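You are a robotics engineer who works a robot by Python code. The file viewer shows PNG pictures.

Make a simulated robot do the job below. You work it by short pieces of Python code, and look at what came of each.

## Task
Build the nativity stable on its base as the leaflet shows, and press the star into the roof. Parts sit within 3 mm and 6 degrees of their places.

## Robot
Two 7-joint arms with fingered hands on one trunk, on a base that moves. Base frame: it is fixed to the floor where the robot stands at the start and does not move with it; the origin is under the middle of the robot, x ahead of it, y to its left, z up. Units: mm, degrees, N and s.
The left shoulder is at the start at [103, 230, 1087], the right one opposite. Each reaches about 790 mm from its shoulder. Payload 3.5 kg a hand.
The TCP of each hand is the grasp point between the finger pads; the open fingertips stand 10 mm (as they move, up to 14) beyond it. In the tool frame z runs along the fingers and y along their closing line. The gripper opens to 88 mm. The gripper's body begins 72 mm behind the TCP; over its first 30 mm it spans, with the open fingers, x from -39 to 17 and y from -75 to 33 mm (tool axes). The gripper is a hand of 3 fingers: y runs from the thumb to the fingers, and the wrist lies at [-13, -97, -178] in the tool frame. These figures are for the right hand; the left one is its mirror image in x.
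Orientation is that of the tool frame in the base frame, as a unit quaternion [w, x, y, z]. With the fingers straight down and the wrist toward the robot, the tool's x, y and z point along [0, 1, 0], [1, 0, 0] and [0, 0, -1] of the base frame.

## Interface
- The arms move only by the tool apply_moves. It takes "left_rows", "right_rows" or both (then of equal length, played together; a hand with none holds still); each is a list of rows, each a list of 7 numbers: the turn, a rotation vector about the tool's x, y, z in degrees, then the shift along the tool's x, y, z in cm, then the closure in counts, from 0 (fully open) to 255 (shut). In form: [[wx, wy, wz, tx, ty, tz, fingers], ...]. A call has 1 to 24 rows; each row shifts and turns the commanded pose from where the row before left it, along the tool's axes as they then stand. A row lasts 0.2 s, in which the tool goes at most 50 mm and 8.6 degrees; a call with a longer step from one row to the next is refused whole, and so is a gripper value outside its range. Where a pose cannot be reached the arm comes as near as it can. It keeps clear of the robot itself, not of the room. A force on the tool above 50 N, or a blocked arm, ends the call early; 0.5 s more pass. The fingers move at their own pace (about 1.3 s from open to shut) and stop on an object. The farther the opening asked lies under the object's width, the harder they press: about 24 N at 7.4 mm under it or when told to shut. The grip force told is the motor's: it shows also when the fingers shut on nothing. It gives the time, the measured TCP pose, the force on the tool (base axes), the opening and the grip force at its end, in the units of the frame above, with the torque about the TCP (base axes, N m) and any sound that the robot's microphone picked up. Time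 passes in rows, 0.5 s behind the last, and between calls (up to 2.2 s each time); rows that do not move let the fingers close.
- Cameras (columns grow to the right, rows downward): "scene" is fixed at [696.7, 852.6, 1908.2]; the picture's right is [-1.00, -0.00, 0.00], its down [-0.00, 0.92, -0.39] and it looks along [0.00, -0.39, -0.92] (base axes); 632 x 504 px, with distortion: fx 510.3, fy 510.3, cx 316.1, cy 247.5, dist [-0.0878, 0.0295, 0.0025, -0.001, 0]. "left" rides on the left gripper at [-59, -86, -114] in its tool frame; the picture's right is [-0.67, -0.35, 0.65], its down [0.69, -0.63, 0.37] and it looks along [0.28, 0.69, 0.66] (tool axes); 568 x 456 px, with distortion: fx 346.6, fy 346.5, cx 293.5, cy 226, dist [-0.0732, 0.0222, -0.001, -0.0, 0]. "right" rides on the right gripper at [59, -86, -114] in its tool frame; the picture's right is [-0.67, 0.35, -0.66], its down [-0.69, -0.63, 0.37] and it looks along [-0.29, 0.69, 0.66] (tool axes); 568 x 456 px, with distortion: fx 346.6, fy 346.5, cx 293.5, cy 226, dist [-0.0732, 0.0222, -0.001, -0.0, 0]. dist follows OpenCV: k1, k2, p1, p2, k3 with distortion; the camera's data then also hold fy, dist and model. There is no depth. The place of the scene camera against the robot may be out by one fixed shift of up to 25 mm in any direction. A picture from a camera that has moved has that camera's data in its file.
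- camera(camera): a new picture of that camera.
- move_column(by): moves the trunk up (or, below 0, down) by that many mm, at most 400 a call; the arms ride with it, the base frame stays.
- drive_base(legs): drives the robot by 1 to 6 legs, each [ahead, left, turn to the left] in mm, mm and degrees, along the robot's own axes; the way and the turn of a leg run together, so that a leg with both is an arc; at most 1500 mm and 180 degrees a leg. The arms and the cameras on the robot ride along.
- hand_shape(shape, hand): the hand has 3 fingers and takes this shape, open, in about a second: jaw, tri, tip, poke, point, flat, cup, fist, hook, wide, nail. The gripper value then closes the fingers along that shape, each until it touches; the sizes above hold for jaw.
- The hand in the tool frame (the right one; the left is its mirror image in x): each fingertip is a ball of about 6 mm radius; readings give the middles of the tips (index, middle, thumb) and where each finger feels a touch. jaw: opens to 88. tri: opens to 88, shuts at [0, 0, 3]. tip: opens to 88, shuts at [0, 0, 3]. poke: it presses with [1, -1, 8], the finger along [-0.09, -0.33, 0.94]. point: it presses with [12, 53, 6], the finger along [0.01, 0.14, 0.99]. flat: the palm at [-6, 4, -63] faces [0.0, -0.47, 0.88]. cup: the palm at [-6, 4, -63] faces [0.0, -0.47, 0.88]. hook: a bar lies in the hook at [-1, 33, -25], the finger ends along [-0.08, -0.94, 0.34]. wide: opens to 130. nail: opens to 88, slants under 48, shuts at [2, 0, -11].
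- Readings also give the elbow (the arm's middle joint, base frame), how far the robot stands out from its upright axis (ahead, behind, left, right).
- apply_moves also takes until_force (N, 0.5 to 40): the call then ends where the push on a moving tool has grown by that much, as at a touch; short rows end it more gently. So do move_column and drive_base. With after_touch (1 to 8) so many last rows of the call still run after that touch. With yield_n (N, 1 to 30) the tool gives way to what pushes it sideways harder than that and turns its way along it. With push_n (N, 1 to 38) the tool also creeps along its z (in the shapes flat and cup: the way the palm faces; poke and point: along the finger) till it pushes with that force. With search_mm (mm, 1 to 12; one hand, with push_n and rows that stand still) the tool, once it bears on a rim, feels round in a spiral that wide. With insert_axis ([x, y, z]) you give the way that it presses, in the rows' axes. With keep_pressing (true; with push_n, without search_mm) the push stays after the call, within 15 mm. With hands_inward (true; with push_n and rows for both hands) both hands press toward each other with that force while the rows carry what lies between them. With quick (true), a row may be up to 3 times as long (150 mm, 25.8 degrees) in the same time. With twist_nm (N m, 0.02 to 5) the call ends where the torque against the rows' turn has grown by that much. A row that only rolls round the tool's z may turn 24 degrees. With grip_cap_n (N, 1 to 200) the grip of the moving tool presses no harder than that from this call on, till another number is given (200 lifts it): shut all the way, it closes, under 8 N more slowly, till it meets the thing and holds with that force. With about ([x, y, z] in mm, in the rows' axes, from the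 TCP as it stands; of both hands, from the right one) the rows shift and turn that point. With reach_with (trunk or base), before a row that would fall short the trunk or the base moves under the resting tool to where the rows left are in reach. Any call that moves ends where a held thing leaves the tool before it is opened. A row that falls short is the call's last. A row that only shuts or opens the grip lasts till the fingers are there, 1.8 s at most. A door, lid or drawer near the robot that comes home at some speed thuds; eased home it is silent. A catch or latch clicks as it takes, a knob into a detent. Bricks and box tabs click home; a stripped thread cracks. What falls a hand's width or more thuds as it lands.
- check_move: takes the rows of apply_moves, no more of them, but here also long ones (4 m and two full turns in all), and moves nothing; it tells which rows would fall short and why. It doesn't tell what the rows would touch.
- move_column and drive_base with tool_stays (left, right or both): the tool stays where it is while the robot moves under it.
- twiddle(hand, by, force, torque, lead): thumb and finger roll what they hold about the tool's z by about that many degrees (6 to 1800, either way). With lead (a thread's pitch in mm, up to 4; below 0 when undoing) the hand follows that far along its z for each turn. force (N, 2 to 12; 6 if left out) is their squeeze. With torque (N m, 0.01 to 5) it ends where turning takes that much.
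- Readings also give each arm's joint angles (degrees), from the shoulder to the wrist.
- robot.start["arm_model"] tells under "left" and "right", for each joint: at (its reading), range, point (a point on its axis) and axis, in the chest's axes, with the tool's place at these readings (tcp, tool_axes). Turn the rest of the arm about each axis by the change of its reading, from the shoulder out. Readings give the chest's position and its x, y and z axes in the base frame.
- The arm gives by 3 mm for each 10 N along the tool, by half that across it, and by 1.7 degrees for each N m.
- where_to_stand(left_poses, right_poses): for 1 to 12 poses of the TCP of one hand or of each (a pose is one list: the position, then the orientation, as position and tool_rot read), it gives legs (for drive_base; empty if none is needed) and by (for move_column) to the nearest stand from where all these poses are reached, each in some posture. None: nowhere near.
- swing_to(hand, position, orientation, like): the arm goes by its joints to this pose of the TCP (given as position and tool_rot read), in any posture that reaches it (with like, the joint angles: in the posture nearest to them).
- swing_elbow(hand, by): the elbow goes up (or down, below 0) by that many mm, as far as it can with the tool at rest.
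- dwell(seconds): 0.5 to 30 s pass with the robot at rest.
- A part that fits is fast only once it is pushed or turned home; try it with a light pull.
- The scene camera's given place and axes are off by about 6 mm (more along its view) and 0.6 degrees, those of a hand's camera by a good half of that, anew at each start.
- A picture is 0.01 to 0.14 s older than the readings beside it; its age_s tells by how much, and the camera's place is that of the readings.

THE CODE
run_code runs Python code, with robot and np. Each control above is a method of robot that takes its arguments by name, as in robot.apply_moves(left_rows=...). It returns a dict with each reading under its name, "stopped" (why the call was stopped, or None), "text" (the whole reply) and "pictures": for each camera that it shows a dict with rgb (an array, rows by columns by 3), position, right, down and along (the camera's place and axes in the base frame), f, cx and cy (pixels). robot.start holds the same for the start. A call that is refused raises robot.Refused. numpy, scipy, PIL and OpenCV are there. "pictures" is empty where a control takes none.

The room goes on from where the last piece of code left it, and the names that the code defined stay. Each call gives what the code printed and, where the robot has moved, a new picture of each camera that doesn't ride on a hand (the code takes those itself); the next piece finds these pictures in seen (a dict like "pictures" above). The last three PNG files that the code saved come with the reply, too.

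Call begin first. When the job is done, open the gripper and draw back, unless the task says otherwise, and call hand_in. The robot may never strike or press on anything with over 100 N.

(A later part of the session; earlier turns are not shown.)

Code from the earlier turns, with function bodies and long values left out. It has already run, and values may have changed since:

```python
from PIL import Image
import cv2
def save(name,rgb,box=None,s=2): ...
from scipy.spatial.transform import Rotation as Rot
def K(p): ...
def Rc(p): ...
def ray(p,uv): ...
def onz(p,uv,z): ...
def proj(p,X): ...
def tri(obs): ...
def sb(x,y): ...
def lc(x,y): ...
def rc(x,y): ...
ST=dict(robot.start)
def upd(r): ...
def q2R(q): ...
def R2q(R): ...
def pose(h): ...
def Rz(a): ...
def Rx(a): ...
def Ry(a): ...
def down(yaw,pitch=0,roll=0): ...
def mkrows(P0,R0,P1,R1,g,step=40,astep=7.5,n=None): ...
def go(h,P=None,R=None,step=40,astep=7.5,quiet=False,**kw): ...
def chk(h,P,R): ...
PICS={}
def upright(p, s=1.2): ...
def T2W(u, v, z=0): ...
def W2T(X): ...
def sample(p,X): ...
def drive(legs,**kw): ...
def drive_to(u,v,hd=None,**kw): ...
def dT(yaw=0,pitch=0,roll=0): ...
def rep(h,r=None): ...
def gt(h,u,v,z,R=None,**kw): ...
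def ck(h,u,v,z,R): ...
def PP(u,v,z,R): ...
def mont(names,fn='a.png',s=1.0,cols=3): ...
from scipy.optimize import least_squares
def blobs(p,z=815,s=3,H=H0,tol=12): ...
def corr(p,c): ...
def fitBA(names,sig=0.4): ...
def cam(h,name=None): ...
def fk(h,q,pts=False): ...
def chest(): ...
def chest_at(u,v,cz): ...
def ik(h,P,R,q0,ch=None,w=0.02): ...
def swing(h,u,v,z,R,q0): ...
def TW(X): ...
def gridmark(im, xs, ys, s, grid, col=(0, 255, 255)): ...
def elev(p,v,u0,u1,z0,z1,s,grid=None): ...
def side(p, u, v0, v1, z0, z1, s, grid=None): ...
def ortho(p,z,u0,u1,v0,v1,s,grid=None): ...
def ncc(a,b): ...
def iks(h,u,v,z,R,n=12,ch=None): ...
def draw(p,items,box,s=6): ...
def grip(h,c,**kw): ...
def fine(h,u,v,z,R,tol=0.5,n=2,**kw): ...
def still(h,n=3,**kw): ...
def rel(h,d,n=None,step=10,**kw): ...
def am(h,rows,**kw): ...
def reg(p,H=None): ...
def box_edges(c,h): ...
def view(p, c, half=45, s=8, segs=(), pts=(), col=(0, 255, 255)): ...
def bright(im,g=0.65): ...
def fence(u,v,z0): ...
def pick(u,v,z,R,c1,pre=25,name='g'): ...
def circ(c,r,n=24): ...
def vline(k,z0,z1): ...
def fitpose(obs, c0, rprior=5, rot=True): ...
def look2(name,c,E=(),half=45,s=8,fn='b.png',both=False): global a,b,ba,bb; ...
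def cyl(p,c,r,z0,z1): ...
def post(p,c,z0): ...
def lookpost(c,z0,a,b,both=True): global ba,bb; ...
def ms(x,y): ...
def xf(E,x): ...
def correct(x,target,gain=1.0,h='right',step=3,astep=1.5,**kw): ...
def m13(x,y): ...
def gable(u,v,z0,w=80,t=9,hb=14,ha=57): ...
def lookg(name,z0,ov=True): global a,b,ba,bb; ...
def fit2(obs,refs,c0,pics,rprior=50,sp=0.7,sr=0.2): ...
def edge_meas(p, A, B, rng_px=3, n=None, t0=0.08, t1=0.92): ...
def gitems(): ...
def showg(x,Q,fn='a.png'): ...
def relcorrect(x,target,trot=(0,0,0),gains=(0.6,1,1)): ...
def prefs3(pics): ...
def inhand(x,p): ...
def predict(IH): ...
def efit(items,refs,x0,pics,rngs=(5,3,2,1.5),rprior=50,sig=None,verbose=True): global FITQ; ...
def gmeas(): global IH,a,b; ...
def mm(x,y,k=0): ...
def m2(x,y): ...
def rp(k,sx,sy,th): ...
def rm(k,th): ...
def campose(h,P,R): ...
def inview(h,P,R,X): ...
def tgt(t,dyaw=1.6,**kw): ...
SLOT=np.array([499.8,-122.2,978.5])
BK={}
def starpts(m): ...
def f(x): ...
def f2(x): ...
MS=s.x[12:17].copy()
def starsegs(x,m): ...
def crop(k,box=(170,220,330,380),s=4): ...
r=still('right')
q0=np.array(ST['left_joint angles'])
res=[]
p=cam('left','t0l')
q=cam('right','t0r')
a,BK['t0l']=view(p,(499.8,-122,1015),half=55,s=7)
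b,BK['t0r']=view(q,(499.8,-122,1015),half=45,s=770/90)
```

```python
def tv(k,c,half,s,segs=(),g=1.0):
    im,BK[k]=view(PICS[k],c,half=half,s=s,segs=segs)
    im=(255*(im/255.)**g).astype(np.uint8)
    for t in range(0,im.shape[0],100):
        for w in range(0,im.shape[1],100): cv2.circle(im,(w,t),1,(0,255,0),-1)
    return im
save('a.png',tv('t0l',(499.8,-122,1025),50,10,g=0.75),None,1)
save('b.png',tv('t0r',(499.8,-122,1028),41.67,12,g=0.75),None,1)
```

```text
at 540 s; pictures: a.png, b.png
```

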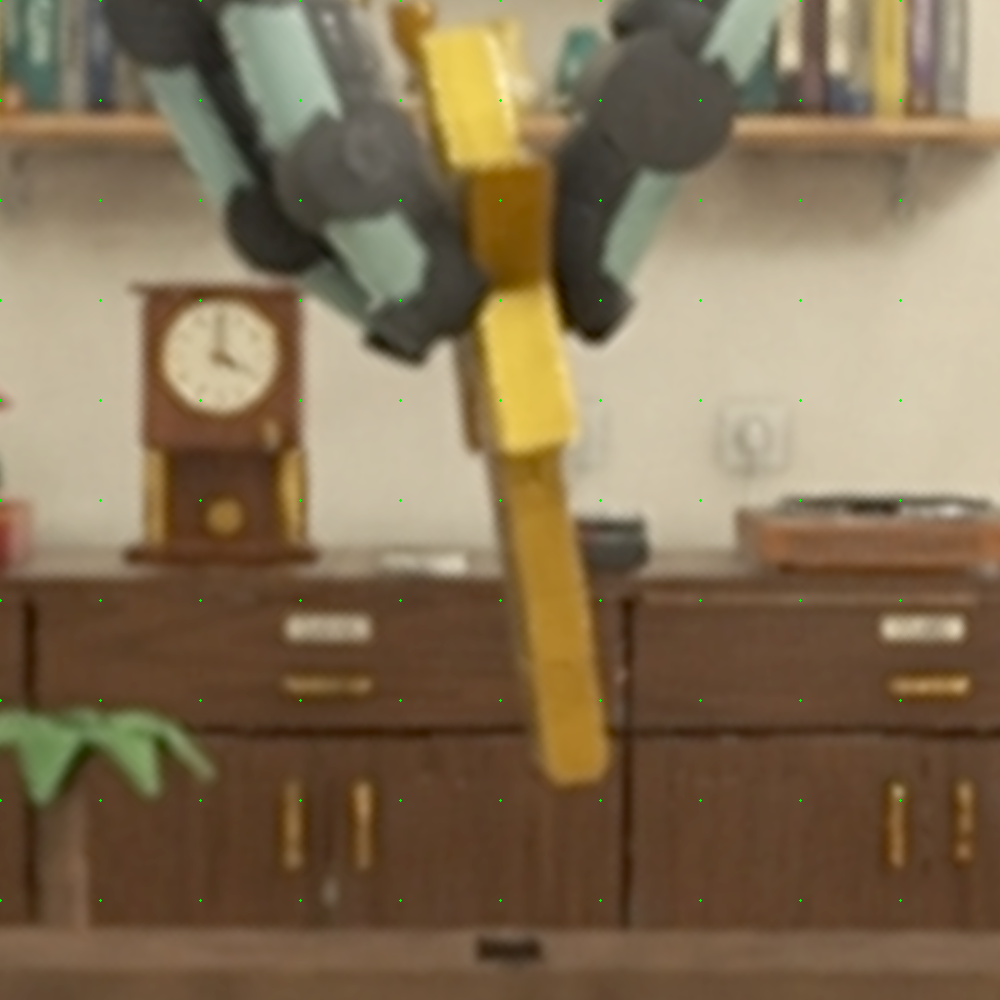

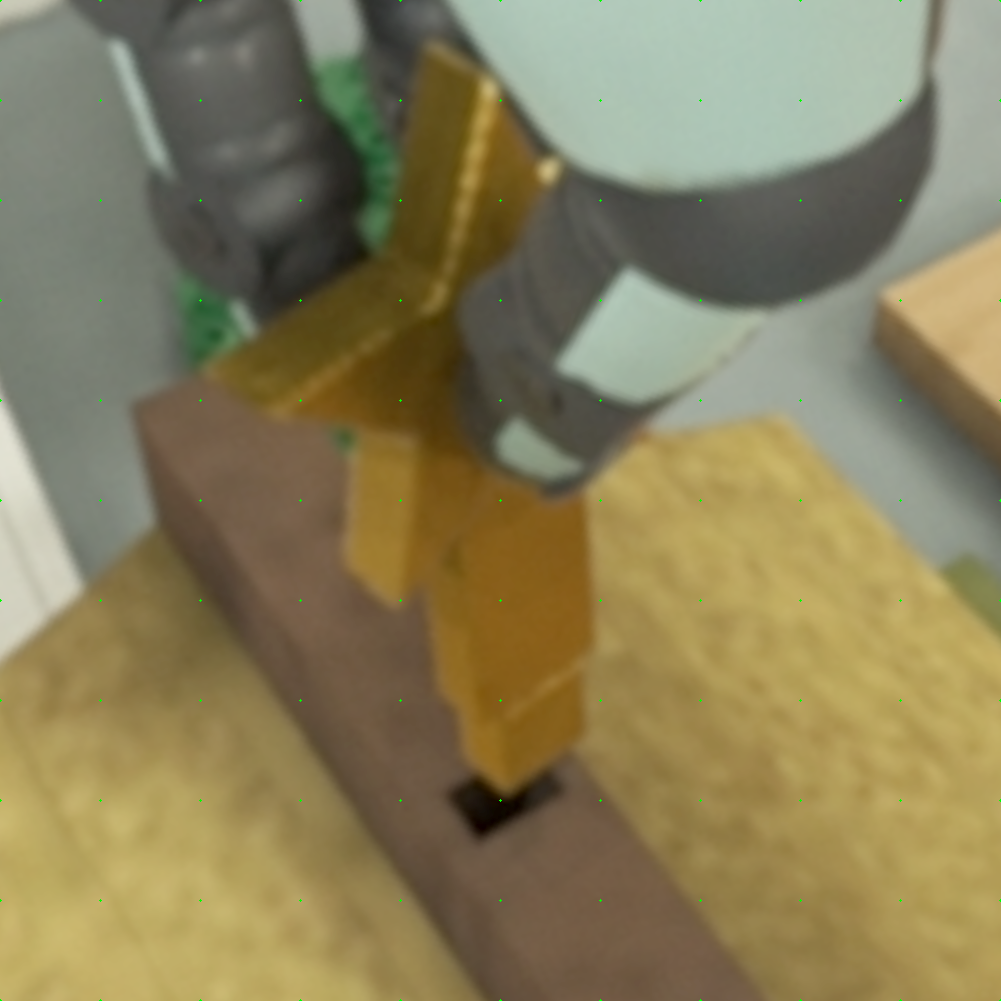

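```python
def starpts2(m):
    o=starpts(m[:5]);wp,tp,Lp=m[5:8]
    for k,a in (('PL',wp),('PR',-wp)):
        o[k+'f']=np.array([a,tp/2,-Lp]);o[k+'b']=np.array([a,-tp/2,-Lp])
    for k in ('SL','SR'): o[k+'f'][1]=tp/2;o[k+'b'][1]=-tp/2
    return o
SLP={'C':SLOT,'Lb':SLOT+[5.25,-3.2,0],'Lf':SLOT+[5.25,3.2,0],'Rf':SLOT+[-5.25,3.2,0],'Rb':SLOT+[-5.25,-3.2,0]}
M0=np.r_[MS[:3],6.3,41,4.9,6,53]
def fitstar(OB,SO,x0,m0,ms=0.5):
    ks=list(OB)
    def f(x):
        M=starpts2(x[6:14]);R=Rot.from_rotvec(x[3:6],degrees=True).as_matrix();out=[]
        for i,k in enumerate(ks):
            d=x[14+2*i:16+2*i]
            for n,px in OB[k].items(): out.append(proj(PICS[k],T2W(*(x[:3]+R@M[n])))[0]-BK[k](*px)+d)
            for n,px in SO.get(k,{}).items(): out.append(2*(proj(PICS[k],T2W(*SLP[n]))[0]-BK[k](*px)+d))
        return np.r_[np.concatenate(out),x[14:]/10,(x[6:14]-m0)/np.array([1,1,1,1,3,1,1,6])*0.5/ms]
    s=least_squares(f,np.r_[x0,m0,np.zeros(2*len(ks))]);x=s.x
    R=Rot.from_rotvec(x[3:6],degrees=True).as_matrix();tip=x[:3]+R@[0,0,-x[13]]
    print('pose',x[:6],'model',x[6:14],'shift',x[14:],'rms %.2f'%np.sqrt(np.mean(s.fun**2)),'peg end',tip)
    return np.r_[tip,x[3:6]],x[6:14]
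xs,M1=fitstar({'t0l':dict(Tf=(420,33),Tb=(488,24),LAf=(468,172),LAb=(545,163),LLf=(503,457),LLb=(576,445),RLf=(467,452),PLf=(549,786),PLb=(613,778)),
 't0r':dict(Tb=(432,42),Tf=(490,85),ILb=(385,256),ILf=(440,308),LAb=(203,373),LAf=(268,421),LLb=(344,560),LLf=(397,610),SRf=(596,648),SLb=(438,690),PLf=(505,799),PRf=(584,742),PLb=(466,760),RLf=(655,435))},
 {'t0l':dict(C=(509,950)),'t0r':dict(Lb=(446,797),Lf=(481,840),Rf=(567,790))},[499.8,-122,1046,-8,0,0],M0)
IH=inhand(xs,PICS['t0r']);print(IH[0],predict(IH))
```

```text
pose [ 500.32 -124.17 1047.42    8.45   -1.54    8.31] model [23.44 10.17  2.66  6.95 39.81  5.    3.67 51.98] shift [-0.34 -1.87  0.53  1.34] rms 3.14 peg end [ 501.16 -116.46  996.02]
[ 0.11 -4.26 51.69] [ 501.16 -116.46  996.02    8.45   -1.54    8.31]
at 540 s; pictures: none, as the robot has not moved
```

```python
xs,M1=fitstar({'t0l':dict(Tb=(420,33),Tf=(488,24),LAb=(468,172),LAf=(545,163),LLb=(503,457),LLf=(576,445),RLb=(467,452),PLb=(549,786),PLf=(613,778)),
 't0r':dict(Tb=(432,42),Tf=(490,85),ILb=(385,256),ILf=(440,308),LAb=(203,373),LAf=(268,421),LLb=(344,560),LLf=(397,610),SRf=(596,648),SLb=(438,690),PLf=(505,799),PRf=(584,742),PLb=(466,760),RLf=(655,435))},
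 {'t0l':dict(C=(509,950)),'t0r':dict(Lb=(446,797),Lf=(481,840),Rf=(567,790))},[499.8,-122,1046,8,0,0],M0)
IH=inhand(xs,PICS['t0r']);print(IH[0],predict(IH))
```

```text
pose [ 500.57 -124.13 1047.67    8.43   -1.37    7.83] model [23.19  9.87  7.03  6.71 40.03  4.91  6.06 51.91] shift [ 0.15 -2.15  0.61  1.26] rms 0.47 peg end [ 501.28 -116.47  996.33]
[ 0.24 -4.25 51.37] [ 501.28 -116.47  996.33    8.43   -1.37    7.83]
at 540 s; pictures: none, as the robot has not moved
```

```python
correct(predict(IH),(499.8,-122.2,993),step=4,astep=2.5)
correct(predict(IH),(499.8,-122.2,985.5),step=2,until_force=3)
r=still('right');print(predict(IH),r['right_fingertips'])
cam('left','t1l');cam('right','t1r')
def segs_for(xt,m):
    R=Rot.from_rotvec(xt[3:],degrees=True).as_matrix();c=xt[:3]+R@[0,0,m[7]];M=starpts2(m);P={k:c+R@v for k,v in M.items()}
    sg=starsegs(np.r_[c,xt[3:]],m[:5])+[(P['PLf'],P['PRf']),(P['PLf'],P['PLb'])]
    return sg+[(SLP[a],SLP[b]) for a,b in (('Lb','Lf'),('Lf','Rf'),('Rf','Rb'),('Rb','Lb'))]
save('a.png',tv('t1l',(499.8,-122,1020),50,10,g=0.75),None,1)
save('b.png',tv('t1r',(499.8,-122,1022),41.67,12,g=0.75),None,1)
```

```text
to [ 500.72 -119.02 1044.44]
right T [ 501.77 -119.15 1044.8 ] yaw -7.9 z [ -28. -143. -989.] F [-0.17  0.56 -0.4 ] Tq [0.04, 0.0, -0.03] open 6.6 grip 24.6 | stop: None
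to [ 500.72 -119.02 1036.94]
right T [ 499.81 -119.59 1036.2 ] yaw -7.7 z [ -37. -139. -990.] F [ 0.9   0.29 -0.2 ] Tq [-0.04, -0.01, 0.0] open 6.8 grip 23.8 | stop: None
right T [ 499.81 -119.59 1036.3 ] yaw -7.7 z [ -37. -139. -990.] F [-0.24 -0.15  0.2 ] Tq [0.0, 0.02, 0.01] open 6.8 grip 24.5 | stop: None
[ 498.72 -122.6   984.85    0.19    0.18   -0.21] [[6.1, 9.2, 3.0], [-9.6, 8.4, 3.1], [0.9, -5.1, 0.9]]
at 543 s; pictures: scene, a.png, b.png
```

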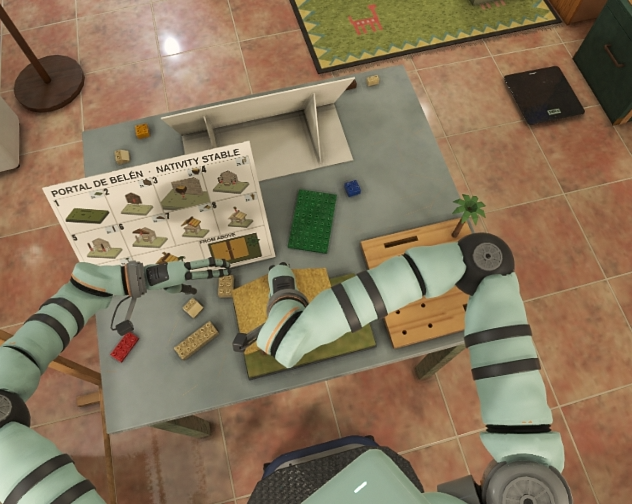

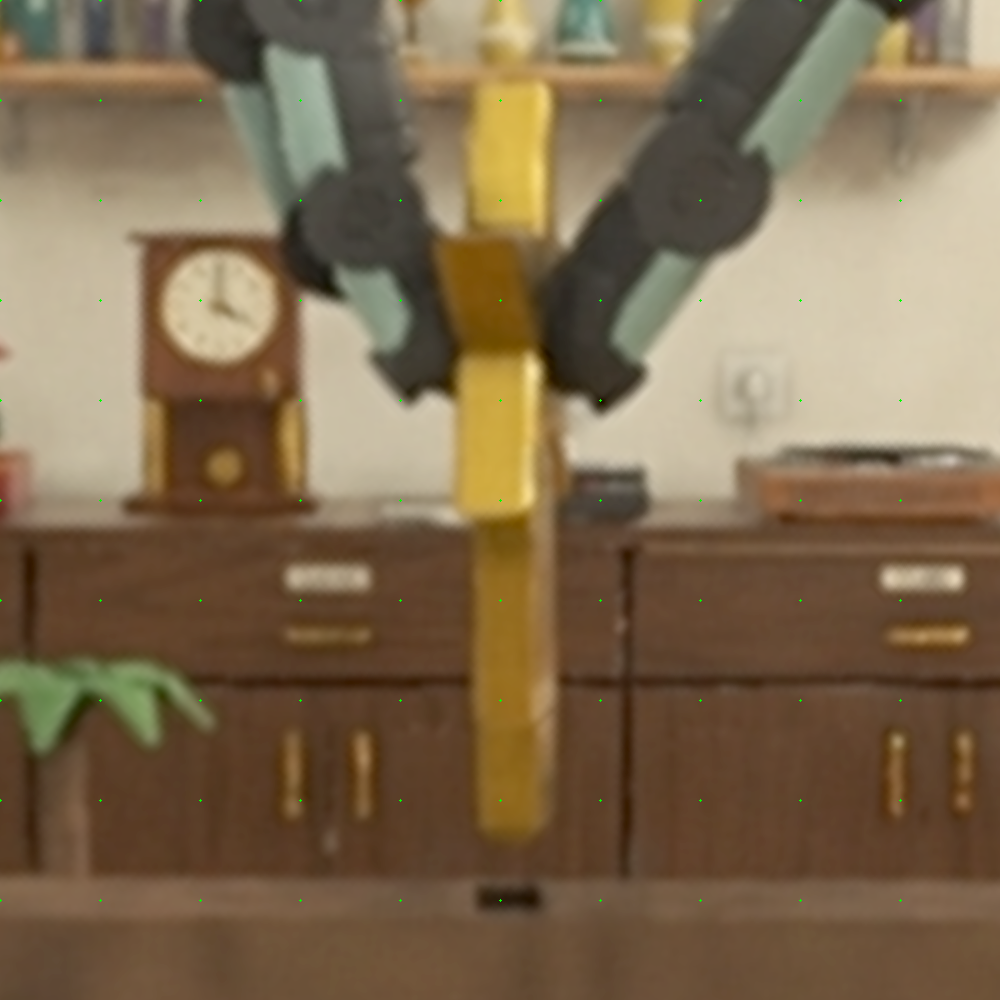

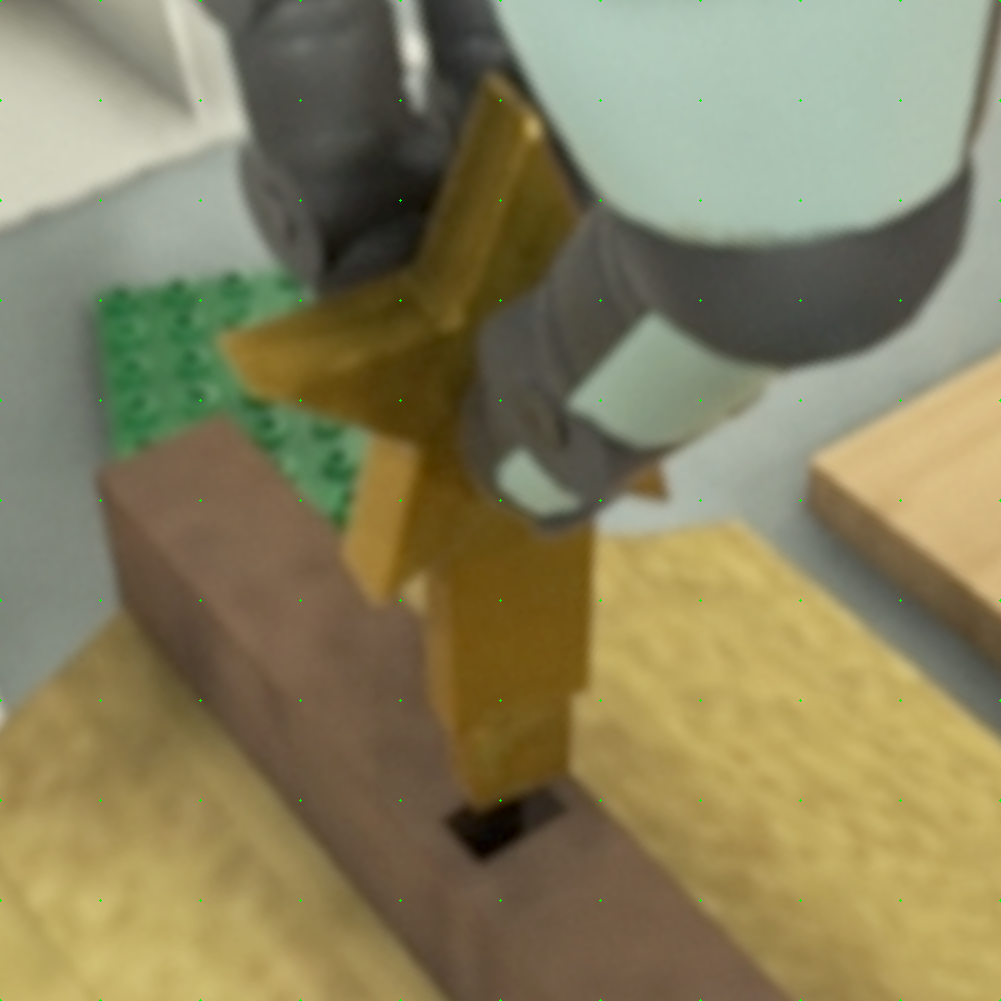

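```python
r=still('right',4,grip_cap_n=12);print(r['right_fingertips'],r.get('right_touch'))
xs,_=fitstar({'t1l':dict(Tb=(479,82),Tf=(553,82),LAb=(436,238),LAf=(515,238),LLb=(455,517),LLf=(530,517),RLf=(572,495),PLb=(477,839),PLf=(540,839)),
 't1r':dict(Tb=(493,72),Tf=(538,122),ILb=(412,270),ILf=(452,326),LAb=(216,338),LAf=(252,395),LLb=(341,553),LLf=(377,610),SRf=(588,688),PLf=(480,810),PRf=(571,768),RLf=(669,498))},
 {'t1l':dict(C=(509,898)),'t1r':dict(Lb=(441,823),Lf=(482,864),Rf=(569,808))},[499.8,-122,1036,0,0,-8],M1,ms=0.1)
IH=inhand(xs,PICS['t1r']);print(IH[0],predict(IH))
correct(predict(IH),(499.8,-122.2,984.5),step=2,astep=2.5)
r=still('right',4);print(predict(IH),r['right_fingertips'])
cam('left','t2l');cam('right','t2r')
save('a.png',tv('t2l',(499.8,-122,1020),50,10,g=0.75),None,1)
save('b.png',tv('t2r',(499.8,-122,1022),41.67,12,g=0.75),None,1)
```

```text
right T [ 499.81 -119.59 1036.3 ] yaw -7.7 z [ -37. -139. -990.] F [-0.34  1.11 -0.4 ] Tq [-0.01, -0.02, -0.01] open 7.9 grip 12.2 | stop: None
[[4.5, 7.7, 2.7], [-8.9, 9.7, 2.5], [-0.8, -6.4, 1.2]] [[4.3, 5.4, 1.1], [-8.4, 6.1, 3.0], [-1.1, -3.4, 2.4]]
pose [ 499.69 -121.85 1037.51   -0.09    0.19   -9.71] model [23.28  9.95  7.08  6.69 40.06  4.92  6.06 51.58] shift [ 0.49 -2.18  0.79  0.91] rms 0.50 peg end [ 499.51 -121.92  985.93]
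[ 0.91 -4.87 50.18] [ 499.51 -121.92  985.93   -0.09    0.19   -9.71]
to [ 499.54 -119.95 1034.87]
right T [ 498.57 -121.24 1035.8 ] yaw 2.0 z [ -11. -141. -990.] F [ 1.14 -0.39  0.5 ] Tq [-0.02, 0.04, 0.01] open 8.1 grip 12.1 | stop: None
right T [ 498.82 -121.1  1035.9 ] yaw 2.0 z [ -11. -141. -990.] F [ 0.17  0.68 -0.4 ] Tq [0.0, -0.01, 0.0] open 8.2 grip 12.1 | stop: None
[ 499.01 -123.34  985.53    0.02    0.07   -0.  ] [[4.5, 7.7, 2.7], [-8.9, 9.7, 2.5], [-0.3, -6.5, 0.7]]
at 546 s; pictures: scene, a.png, b.png
```

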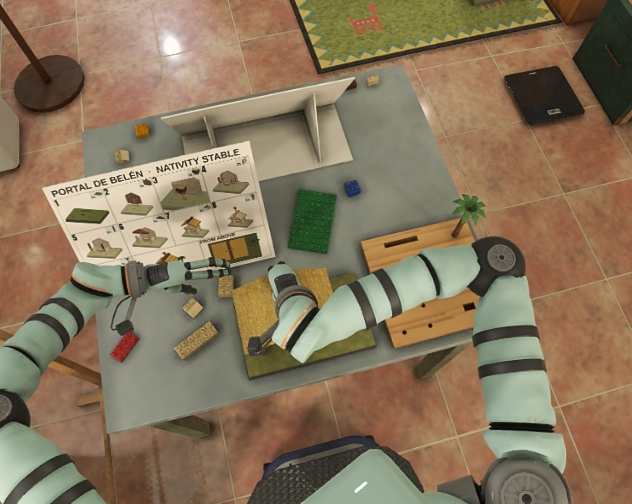

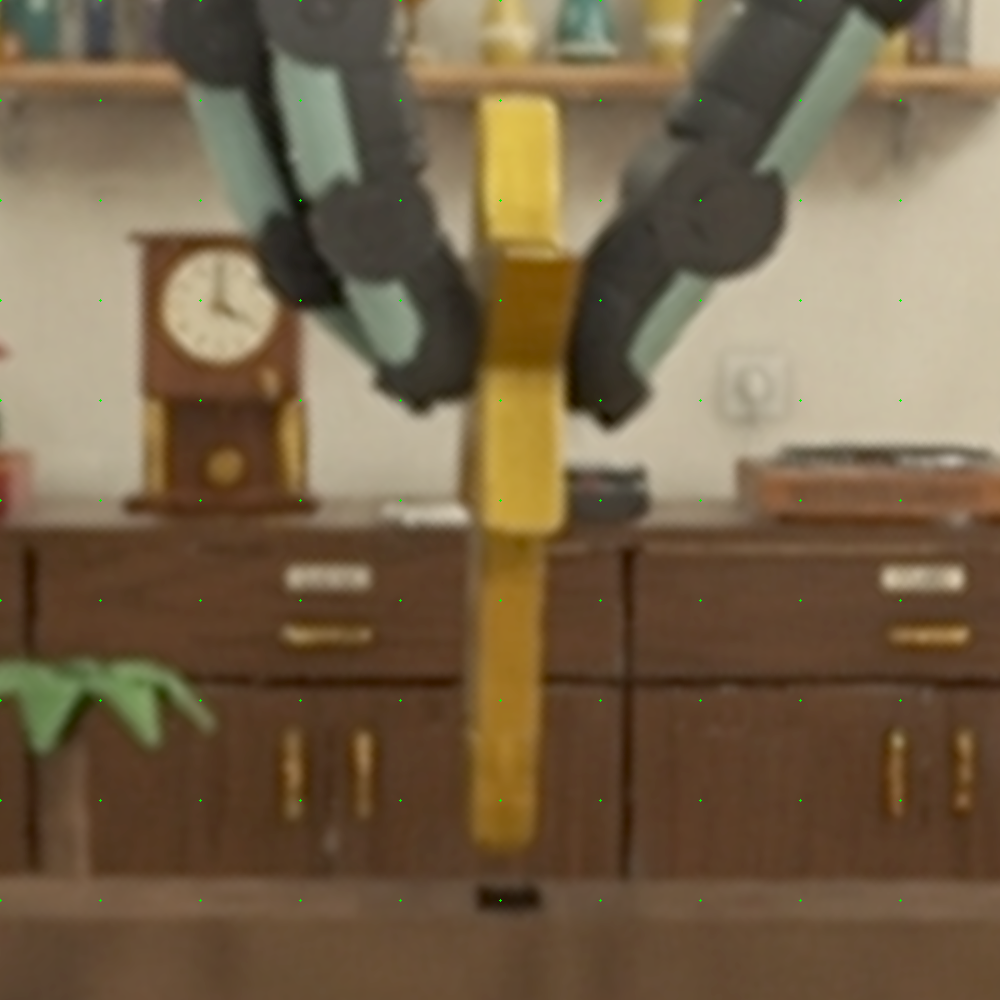

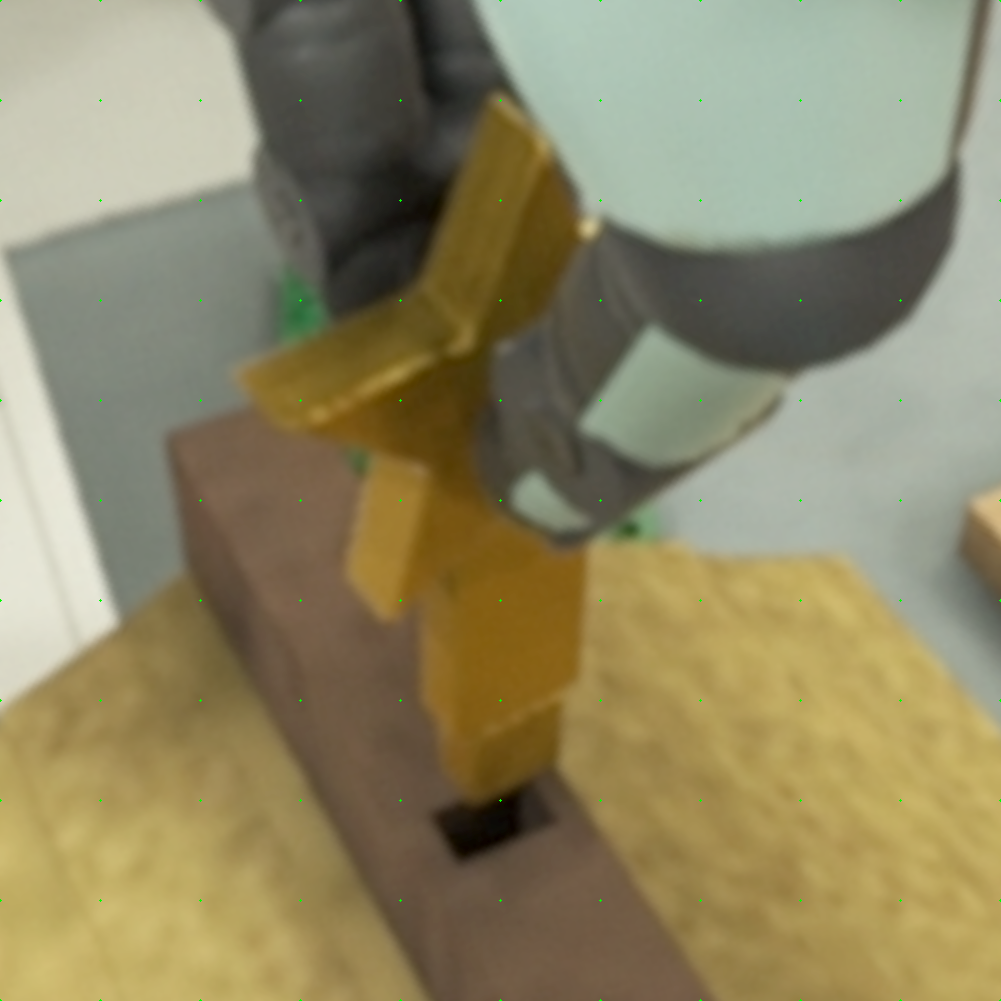

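```python
xs,_=fitstar({'t2l':dict(Tb=(483,95),Tf=(557,95),LAb=(504,257),LAf=(582,257),LLb=(487,532),LLf=(563,533),RLb=(461,510),PLb=(472,852),PLf=(535,853)),
 't2r':dict(Tb=(496,90),Tf=(548,140),ILb=(418,290),ILf=(466,347),LAb=(231,374),LAf=(280,430),LLb=(346,572),LLf=(389,625),SRf=(579,683),SLb=(423,697),PLf=(476,807),PRf=(559,760))},
 {'t2l':dict(C=(509,898)),'t2r':dict(Lb=(431,817),Lf=(462,861),Rf=(556,820))},[499.8,-122,1036,0,0,0],M1,ms=0.1)
IH=inhand(xs,PICS['t2r']);print(IH[0],predict(IH))
correct(predict(IH),(499.8,-122.2,981.5),step=1,astep=1,until_force=3)
r=still('right',4);print(predict(IH),r['right_fingertips'])
cam('left','t3l');cam('right','t3r')
save('a.png',tv('t3l',(499.8,-122,1020),50,10,g=0.75),None,1)
save('b.png',tv('t3r',(499.8,-122,1022),41.67,12,g=0.75),None,1)
```

```text
pose [ 498.37 -122.04 1036.     -1.77    0.04    6.02] model [23.35  9.93  7.06  6.69 40.07  4.91  6.07 51.59] shift [ 0.5  -2.15 -0.72 -0.72] rms 0.45 peg end [ 498.41 -123.63  984.44]
[ 0.31 -4.76 51.3 ] [ 498.41 -123.63  984.44   -1.77    0.04    6.02]
to [ 500.35 -121.31 1033.02]
right T [ 500.85 -119.95 1032.7 ] yaw -3.9 z [ -22. -112. -993.] F [ 0.92 -0.02  0.1 ] Tq [0.03, -0.02, 0.0] open 8.2 grip 11.7 | stop: None
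right T [ 500.75 -119.93 1032.6 ] yaw -3.8 z [ -19. -112. -994.] F [-0.1   0.02 -0.7 ] Tq [0.02, 0.01, 0.01] open 8.9 grip 12.1 | stop: None
[ 500.38 -120.98  981.09   -0.18   -0.18    0.34] [[4.4, 8.8, 2.8], [-8.9, 9.4, 3.5], [1.0, -6.5, 1.5]]
at 549 s; pictures: scene, a.png, b.png
```

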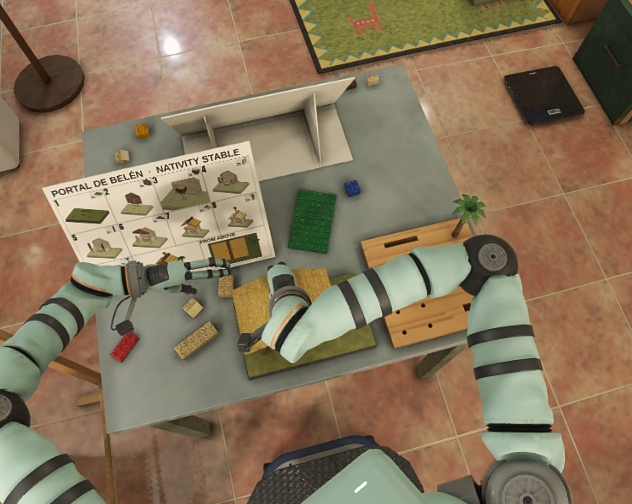

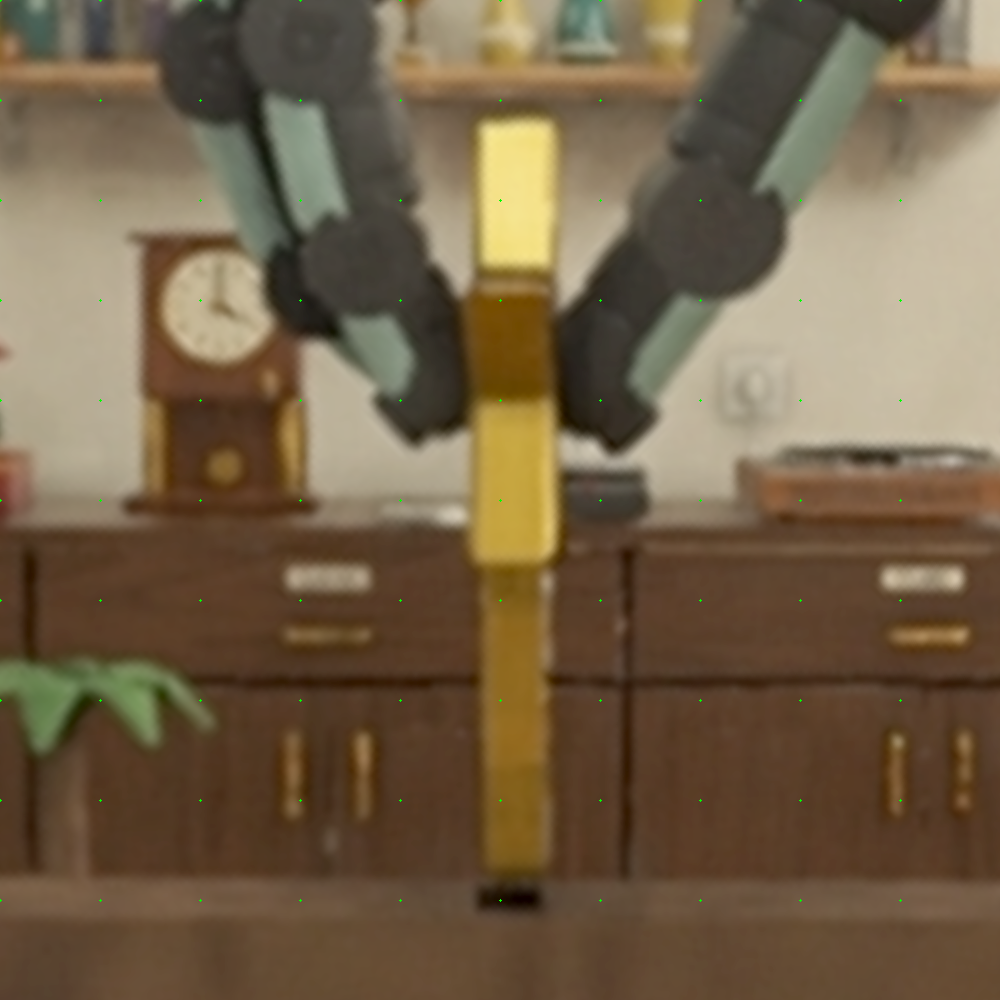

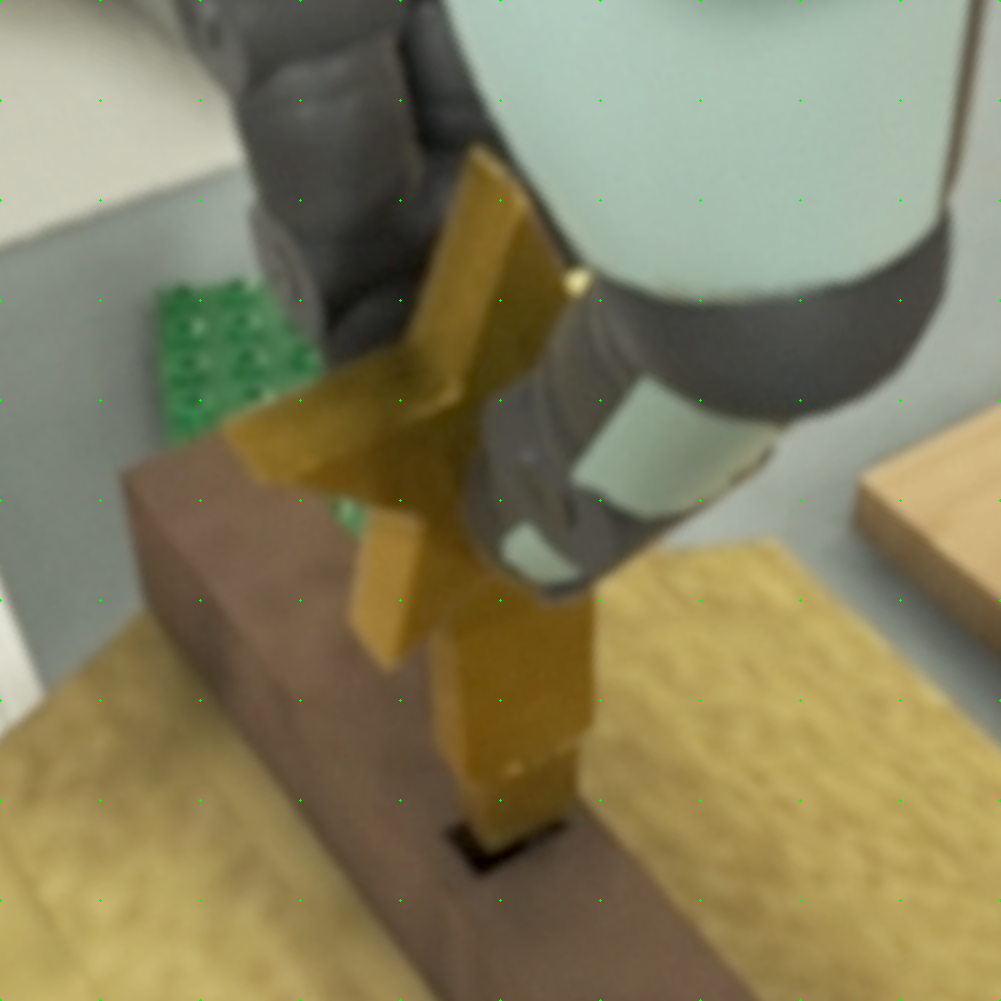

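```python
r=rel('right',[0,-0.6,-1],n=2,until_force=3)
if not r['stopped']: r=rel('right',[0,0,-7],step=0.7,until_force=4)
r=still('right',4);print(predict(IH),r['right_fingertips'],r['right_mean force'])
cam('left','t4l');cam('right','t4r')
save('a.png',tv('t4l',(499.8,-122,1020),50,10,g=0.75),None,1)
save('b.png',tv('t4r',(499.8,-122,1022),41.67,12,g=0.75),None,1)
```

```text
right T [ 501.7  -121.09 1031.  ] yaw -3.6 z [ -23. -112. -993.] F [-0.9  -0.29  0.9 ] Tq [-0.05, 0.01, 0.01] open 8.9 grip 12.3 | stop: None
  > stopped in row 8 (right hand): the force on the tool changed by as much as was asked; the commanded pose now lies on the row's line, as far along as the tool got
right T [ 500.42 -121.29 1029.  ] yaw -3.7 z [ -22. -114. -993.] F [ 0.46  0.2  -0.7 ] Tq [0.05, 0.01, -0.01] open 8.9 grip 11.7 | stop: stopped in row 8 (right hand): the force on the tool changed by as much as was asked; the commanded pose now lies on the row's line, as far along as the tool got
right T [ 500.42 -120.87 1029.4 ] yaw -3.7 z [ -22. -114. -993.] F [-0.24 -0.97 -0.4 ] Tq [0.0, -0.03, -0.03] open 9.1 grip 11.5 | stop: None
[ 499.92 -122.02  977.89   -0.28   -0.05    0.34] [[5.1, 9.2, 2.7], [-8.5, 10.1, 2.9], [0.7, -5.8, 1.2]] [0.17, 0.13, -0.04]
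at 553 s; pictures: scene, a.png, b.png
```

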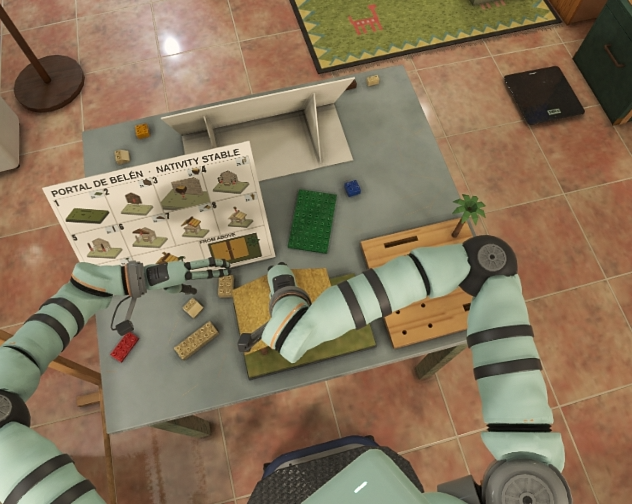

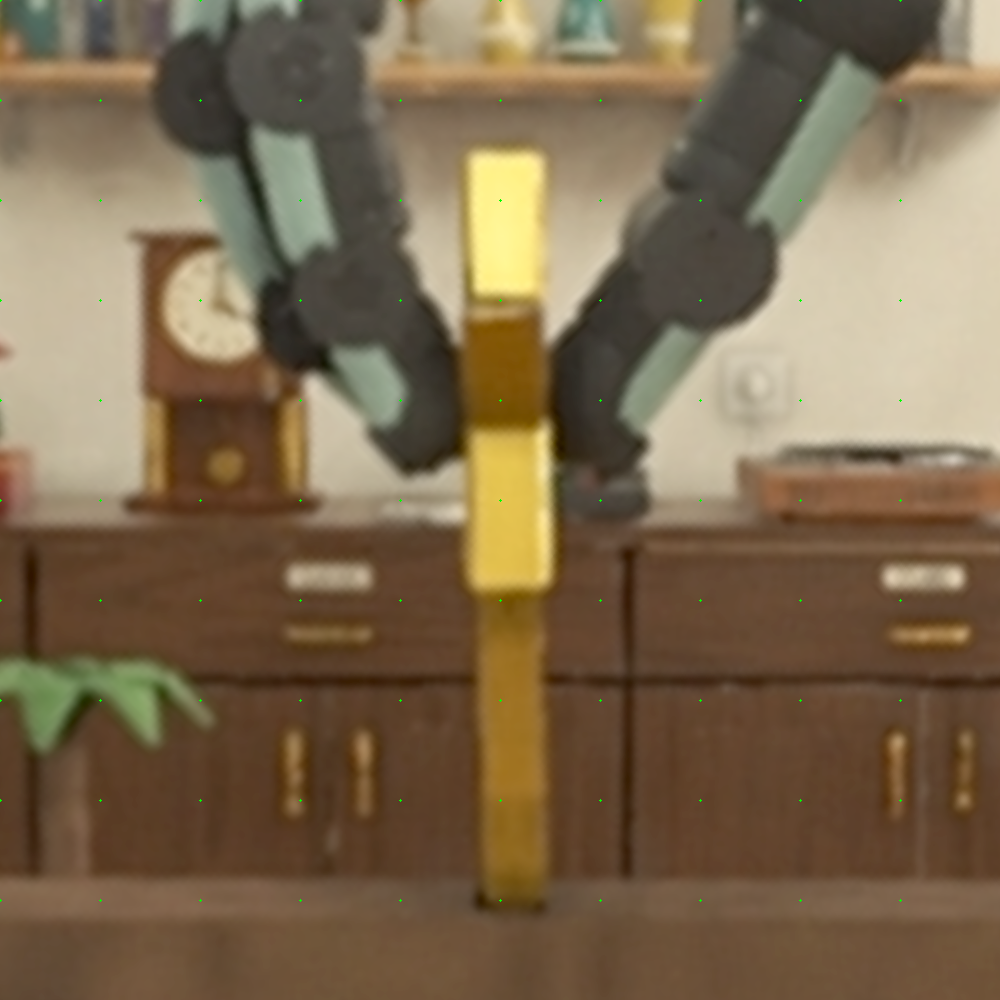

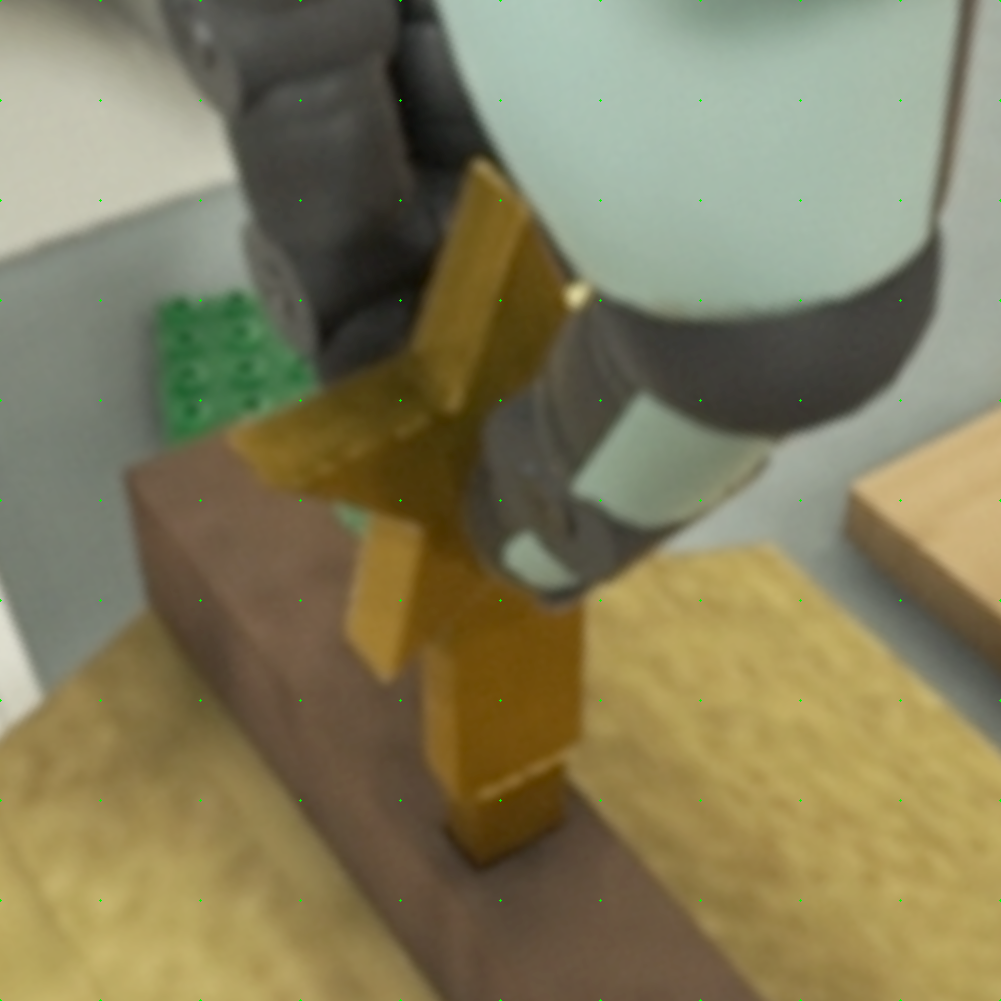

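```python
r=rel('right',[0,0,-9],step=0.6,until_force=9)
r=still('right',4);print(predict(IH),r['right_fingertips'],r['right_mean force'])
cam('left','t5l');cam('right','t5r')
mont([tv('t5l',(499.8,-122,1020),50,7,g=0.75),tv('t5r',(499.8,-122,1022),50,7,g=0.75)],'a.png',1,cols=2)
```

```text
right T [ 499.59 -119.23 1018.4 ] yaw -3.7 z [ -22. -114. -993.] F [ 0.24  0.15 -0.2 ] Tq [-0.04, 0.01, -0.01] open 7.9 grip 12.2 | stop: None
right T [ 500.   -119.64 1017.9 ] yaw -3.7 z [ -23. -112. -993.] F [-0.46 -0.2  -0.4 ] Tq [-0.01, 0.05, 0.0] open 8.0 grip 12.3 | stop: None
[ 499.42 -120.67  966.39   -0.15    0.05    0.33] [[6.0, 9.2, 2.6], [-8.5, 10.1, 2.9], [1.5, -5.8, 1.2]] [-0.13, -0.11, 0.01]
at 558 s; pictures: scene, a.png
```

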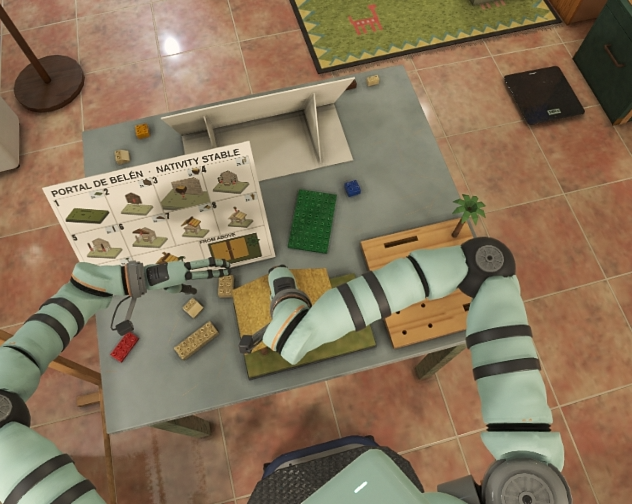

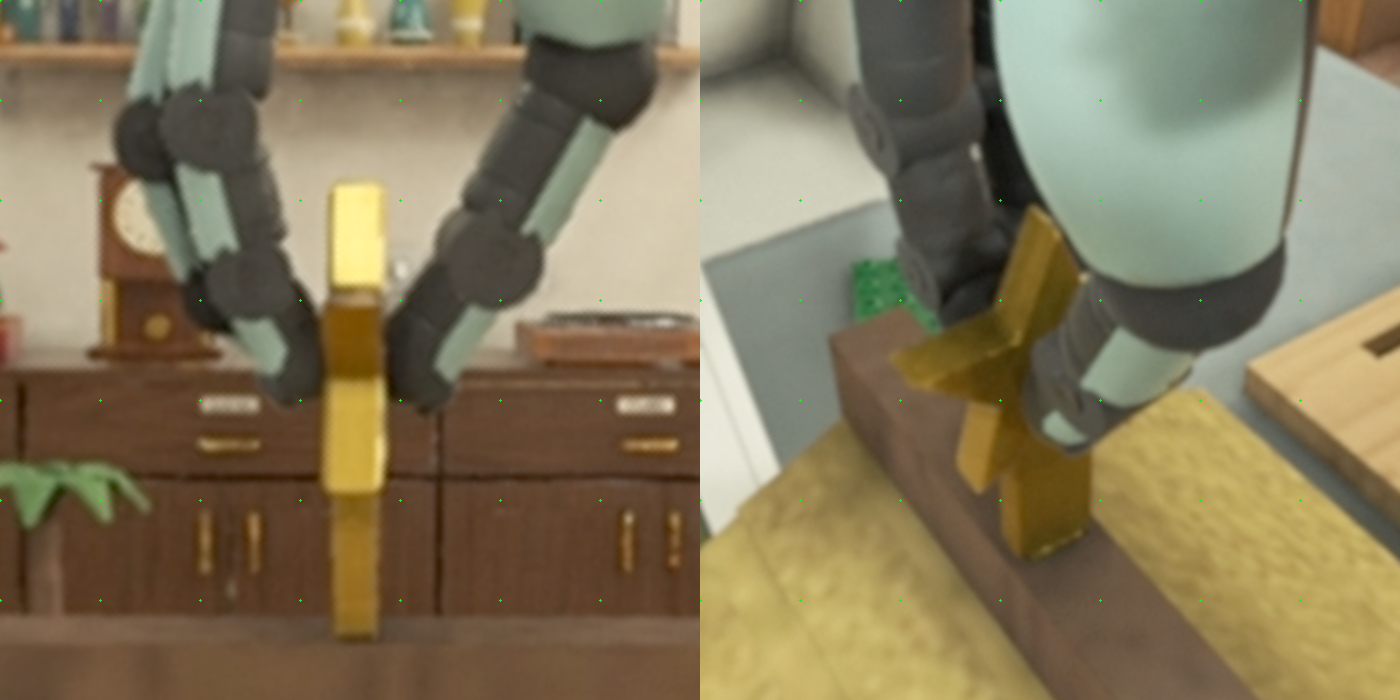

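```python
r=rel('right',[0,0,-5],step=0.4,until_force=10)
r=still('right',4);print(predict(IH),r['right_fingertips'],r['right_mean force'])
cam('left','t6l');cam('right','t6r')
mont([tv('t5l',(499.8,-122,1010),40,9,g=0.75),tv('t6l',(499.8,-122,1010),40,9,g=0.75),tv('t5r',(499.8,-122,990),20,18,g=0.75),tv('t6r',(499.8,-122,990),20,18,g=0.75)],'a.png',1,cols=2)
```

```text
> heard: snap
right T [ 500.49 -120.58 1017.2 ] yaw -3.6 z [ -22. -116. -993.] F [-0.99 -0.27  8.9 ] Tq [-0.03, -0.02, -0.02] open 8.3 grip 11.9 | stop: None
right T [ 500.68 -120.63 1017.2 ] yaw -3.6 z [ -22. -116. -993.] F [-0.32 -0.02  7.9 ] Tq [-0.03, -0.01, 0.0] open 8.3 grip 12.0 | stop: None
[ 500.17 -121.88  965.69   -0.39   -0.03    0.45] [[4.7, 9.2, 3.5], [-10.1, 9.0, 3.3], [0.2, -6.0, 1.4]] [-0.59, 0.24, 8.38]
at 561 s; pictures: scene, a.png
```

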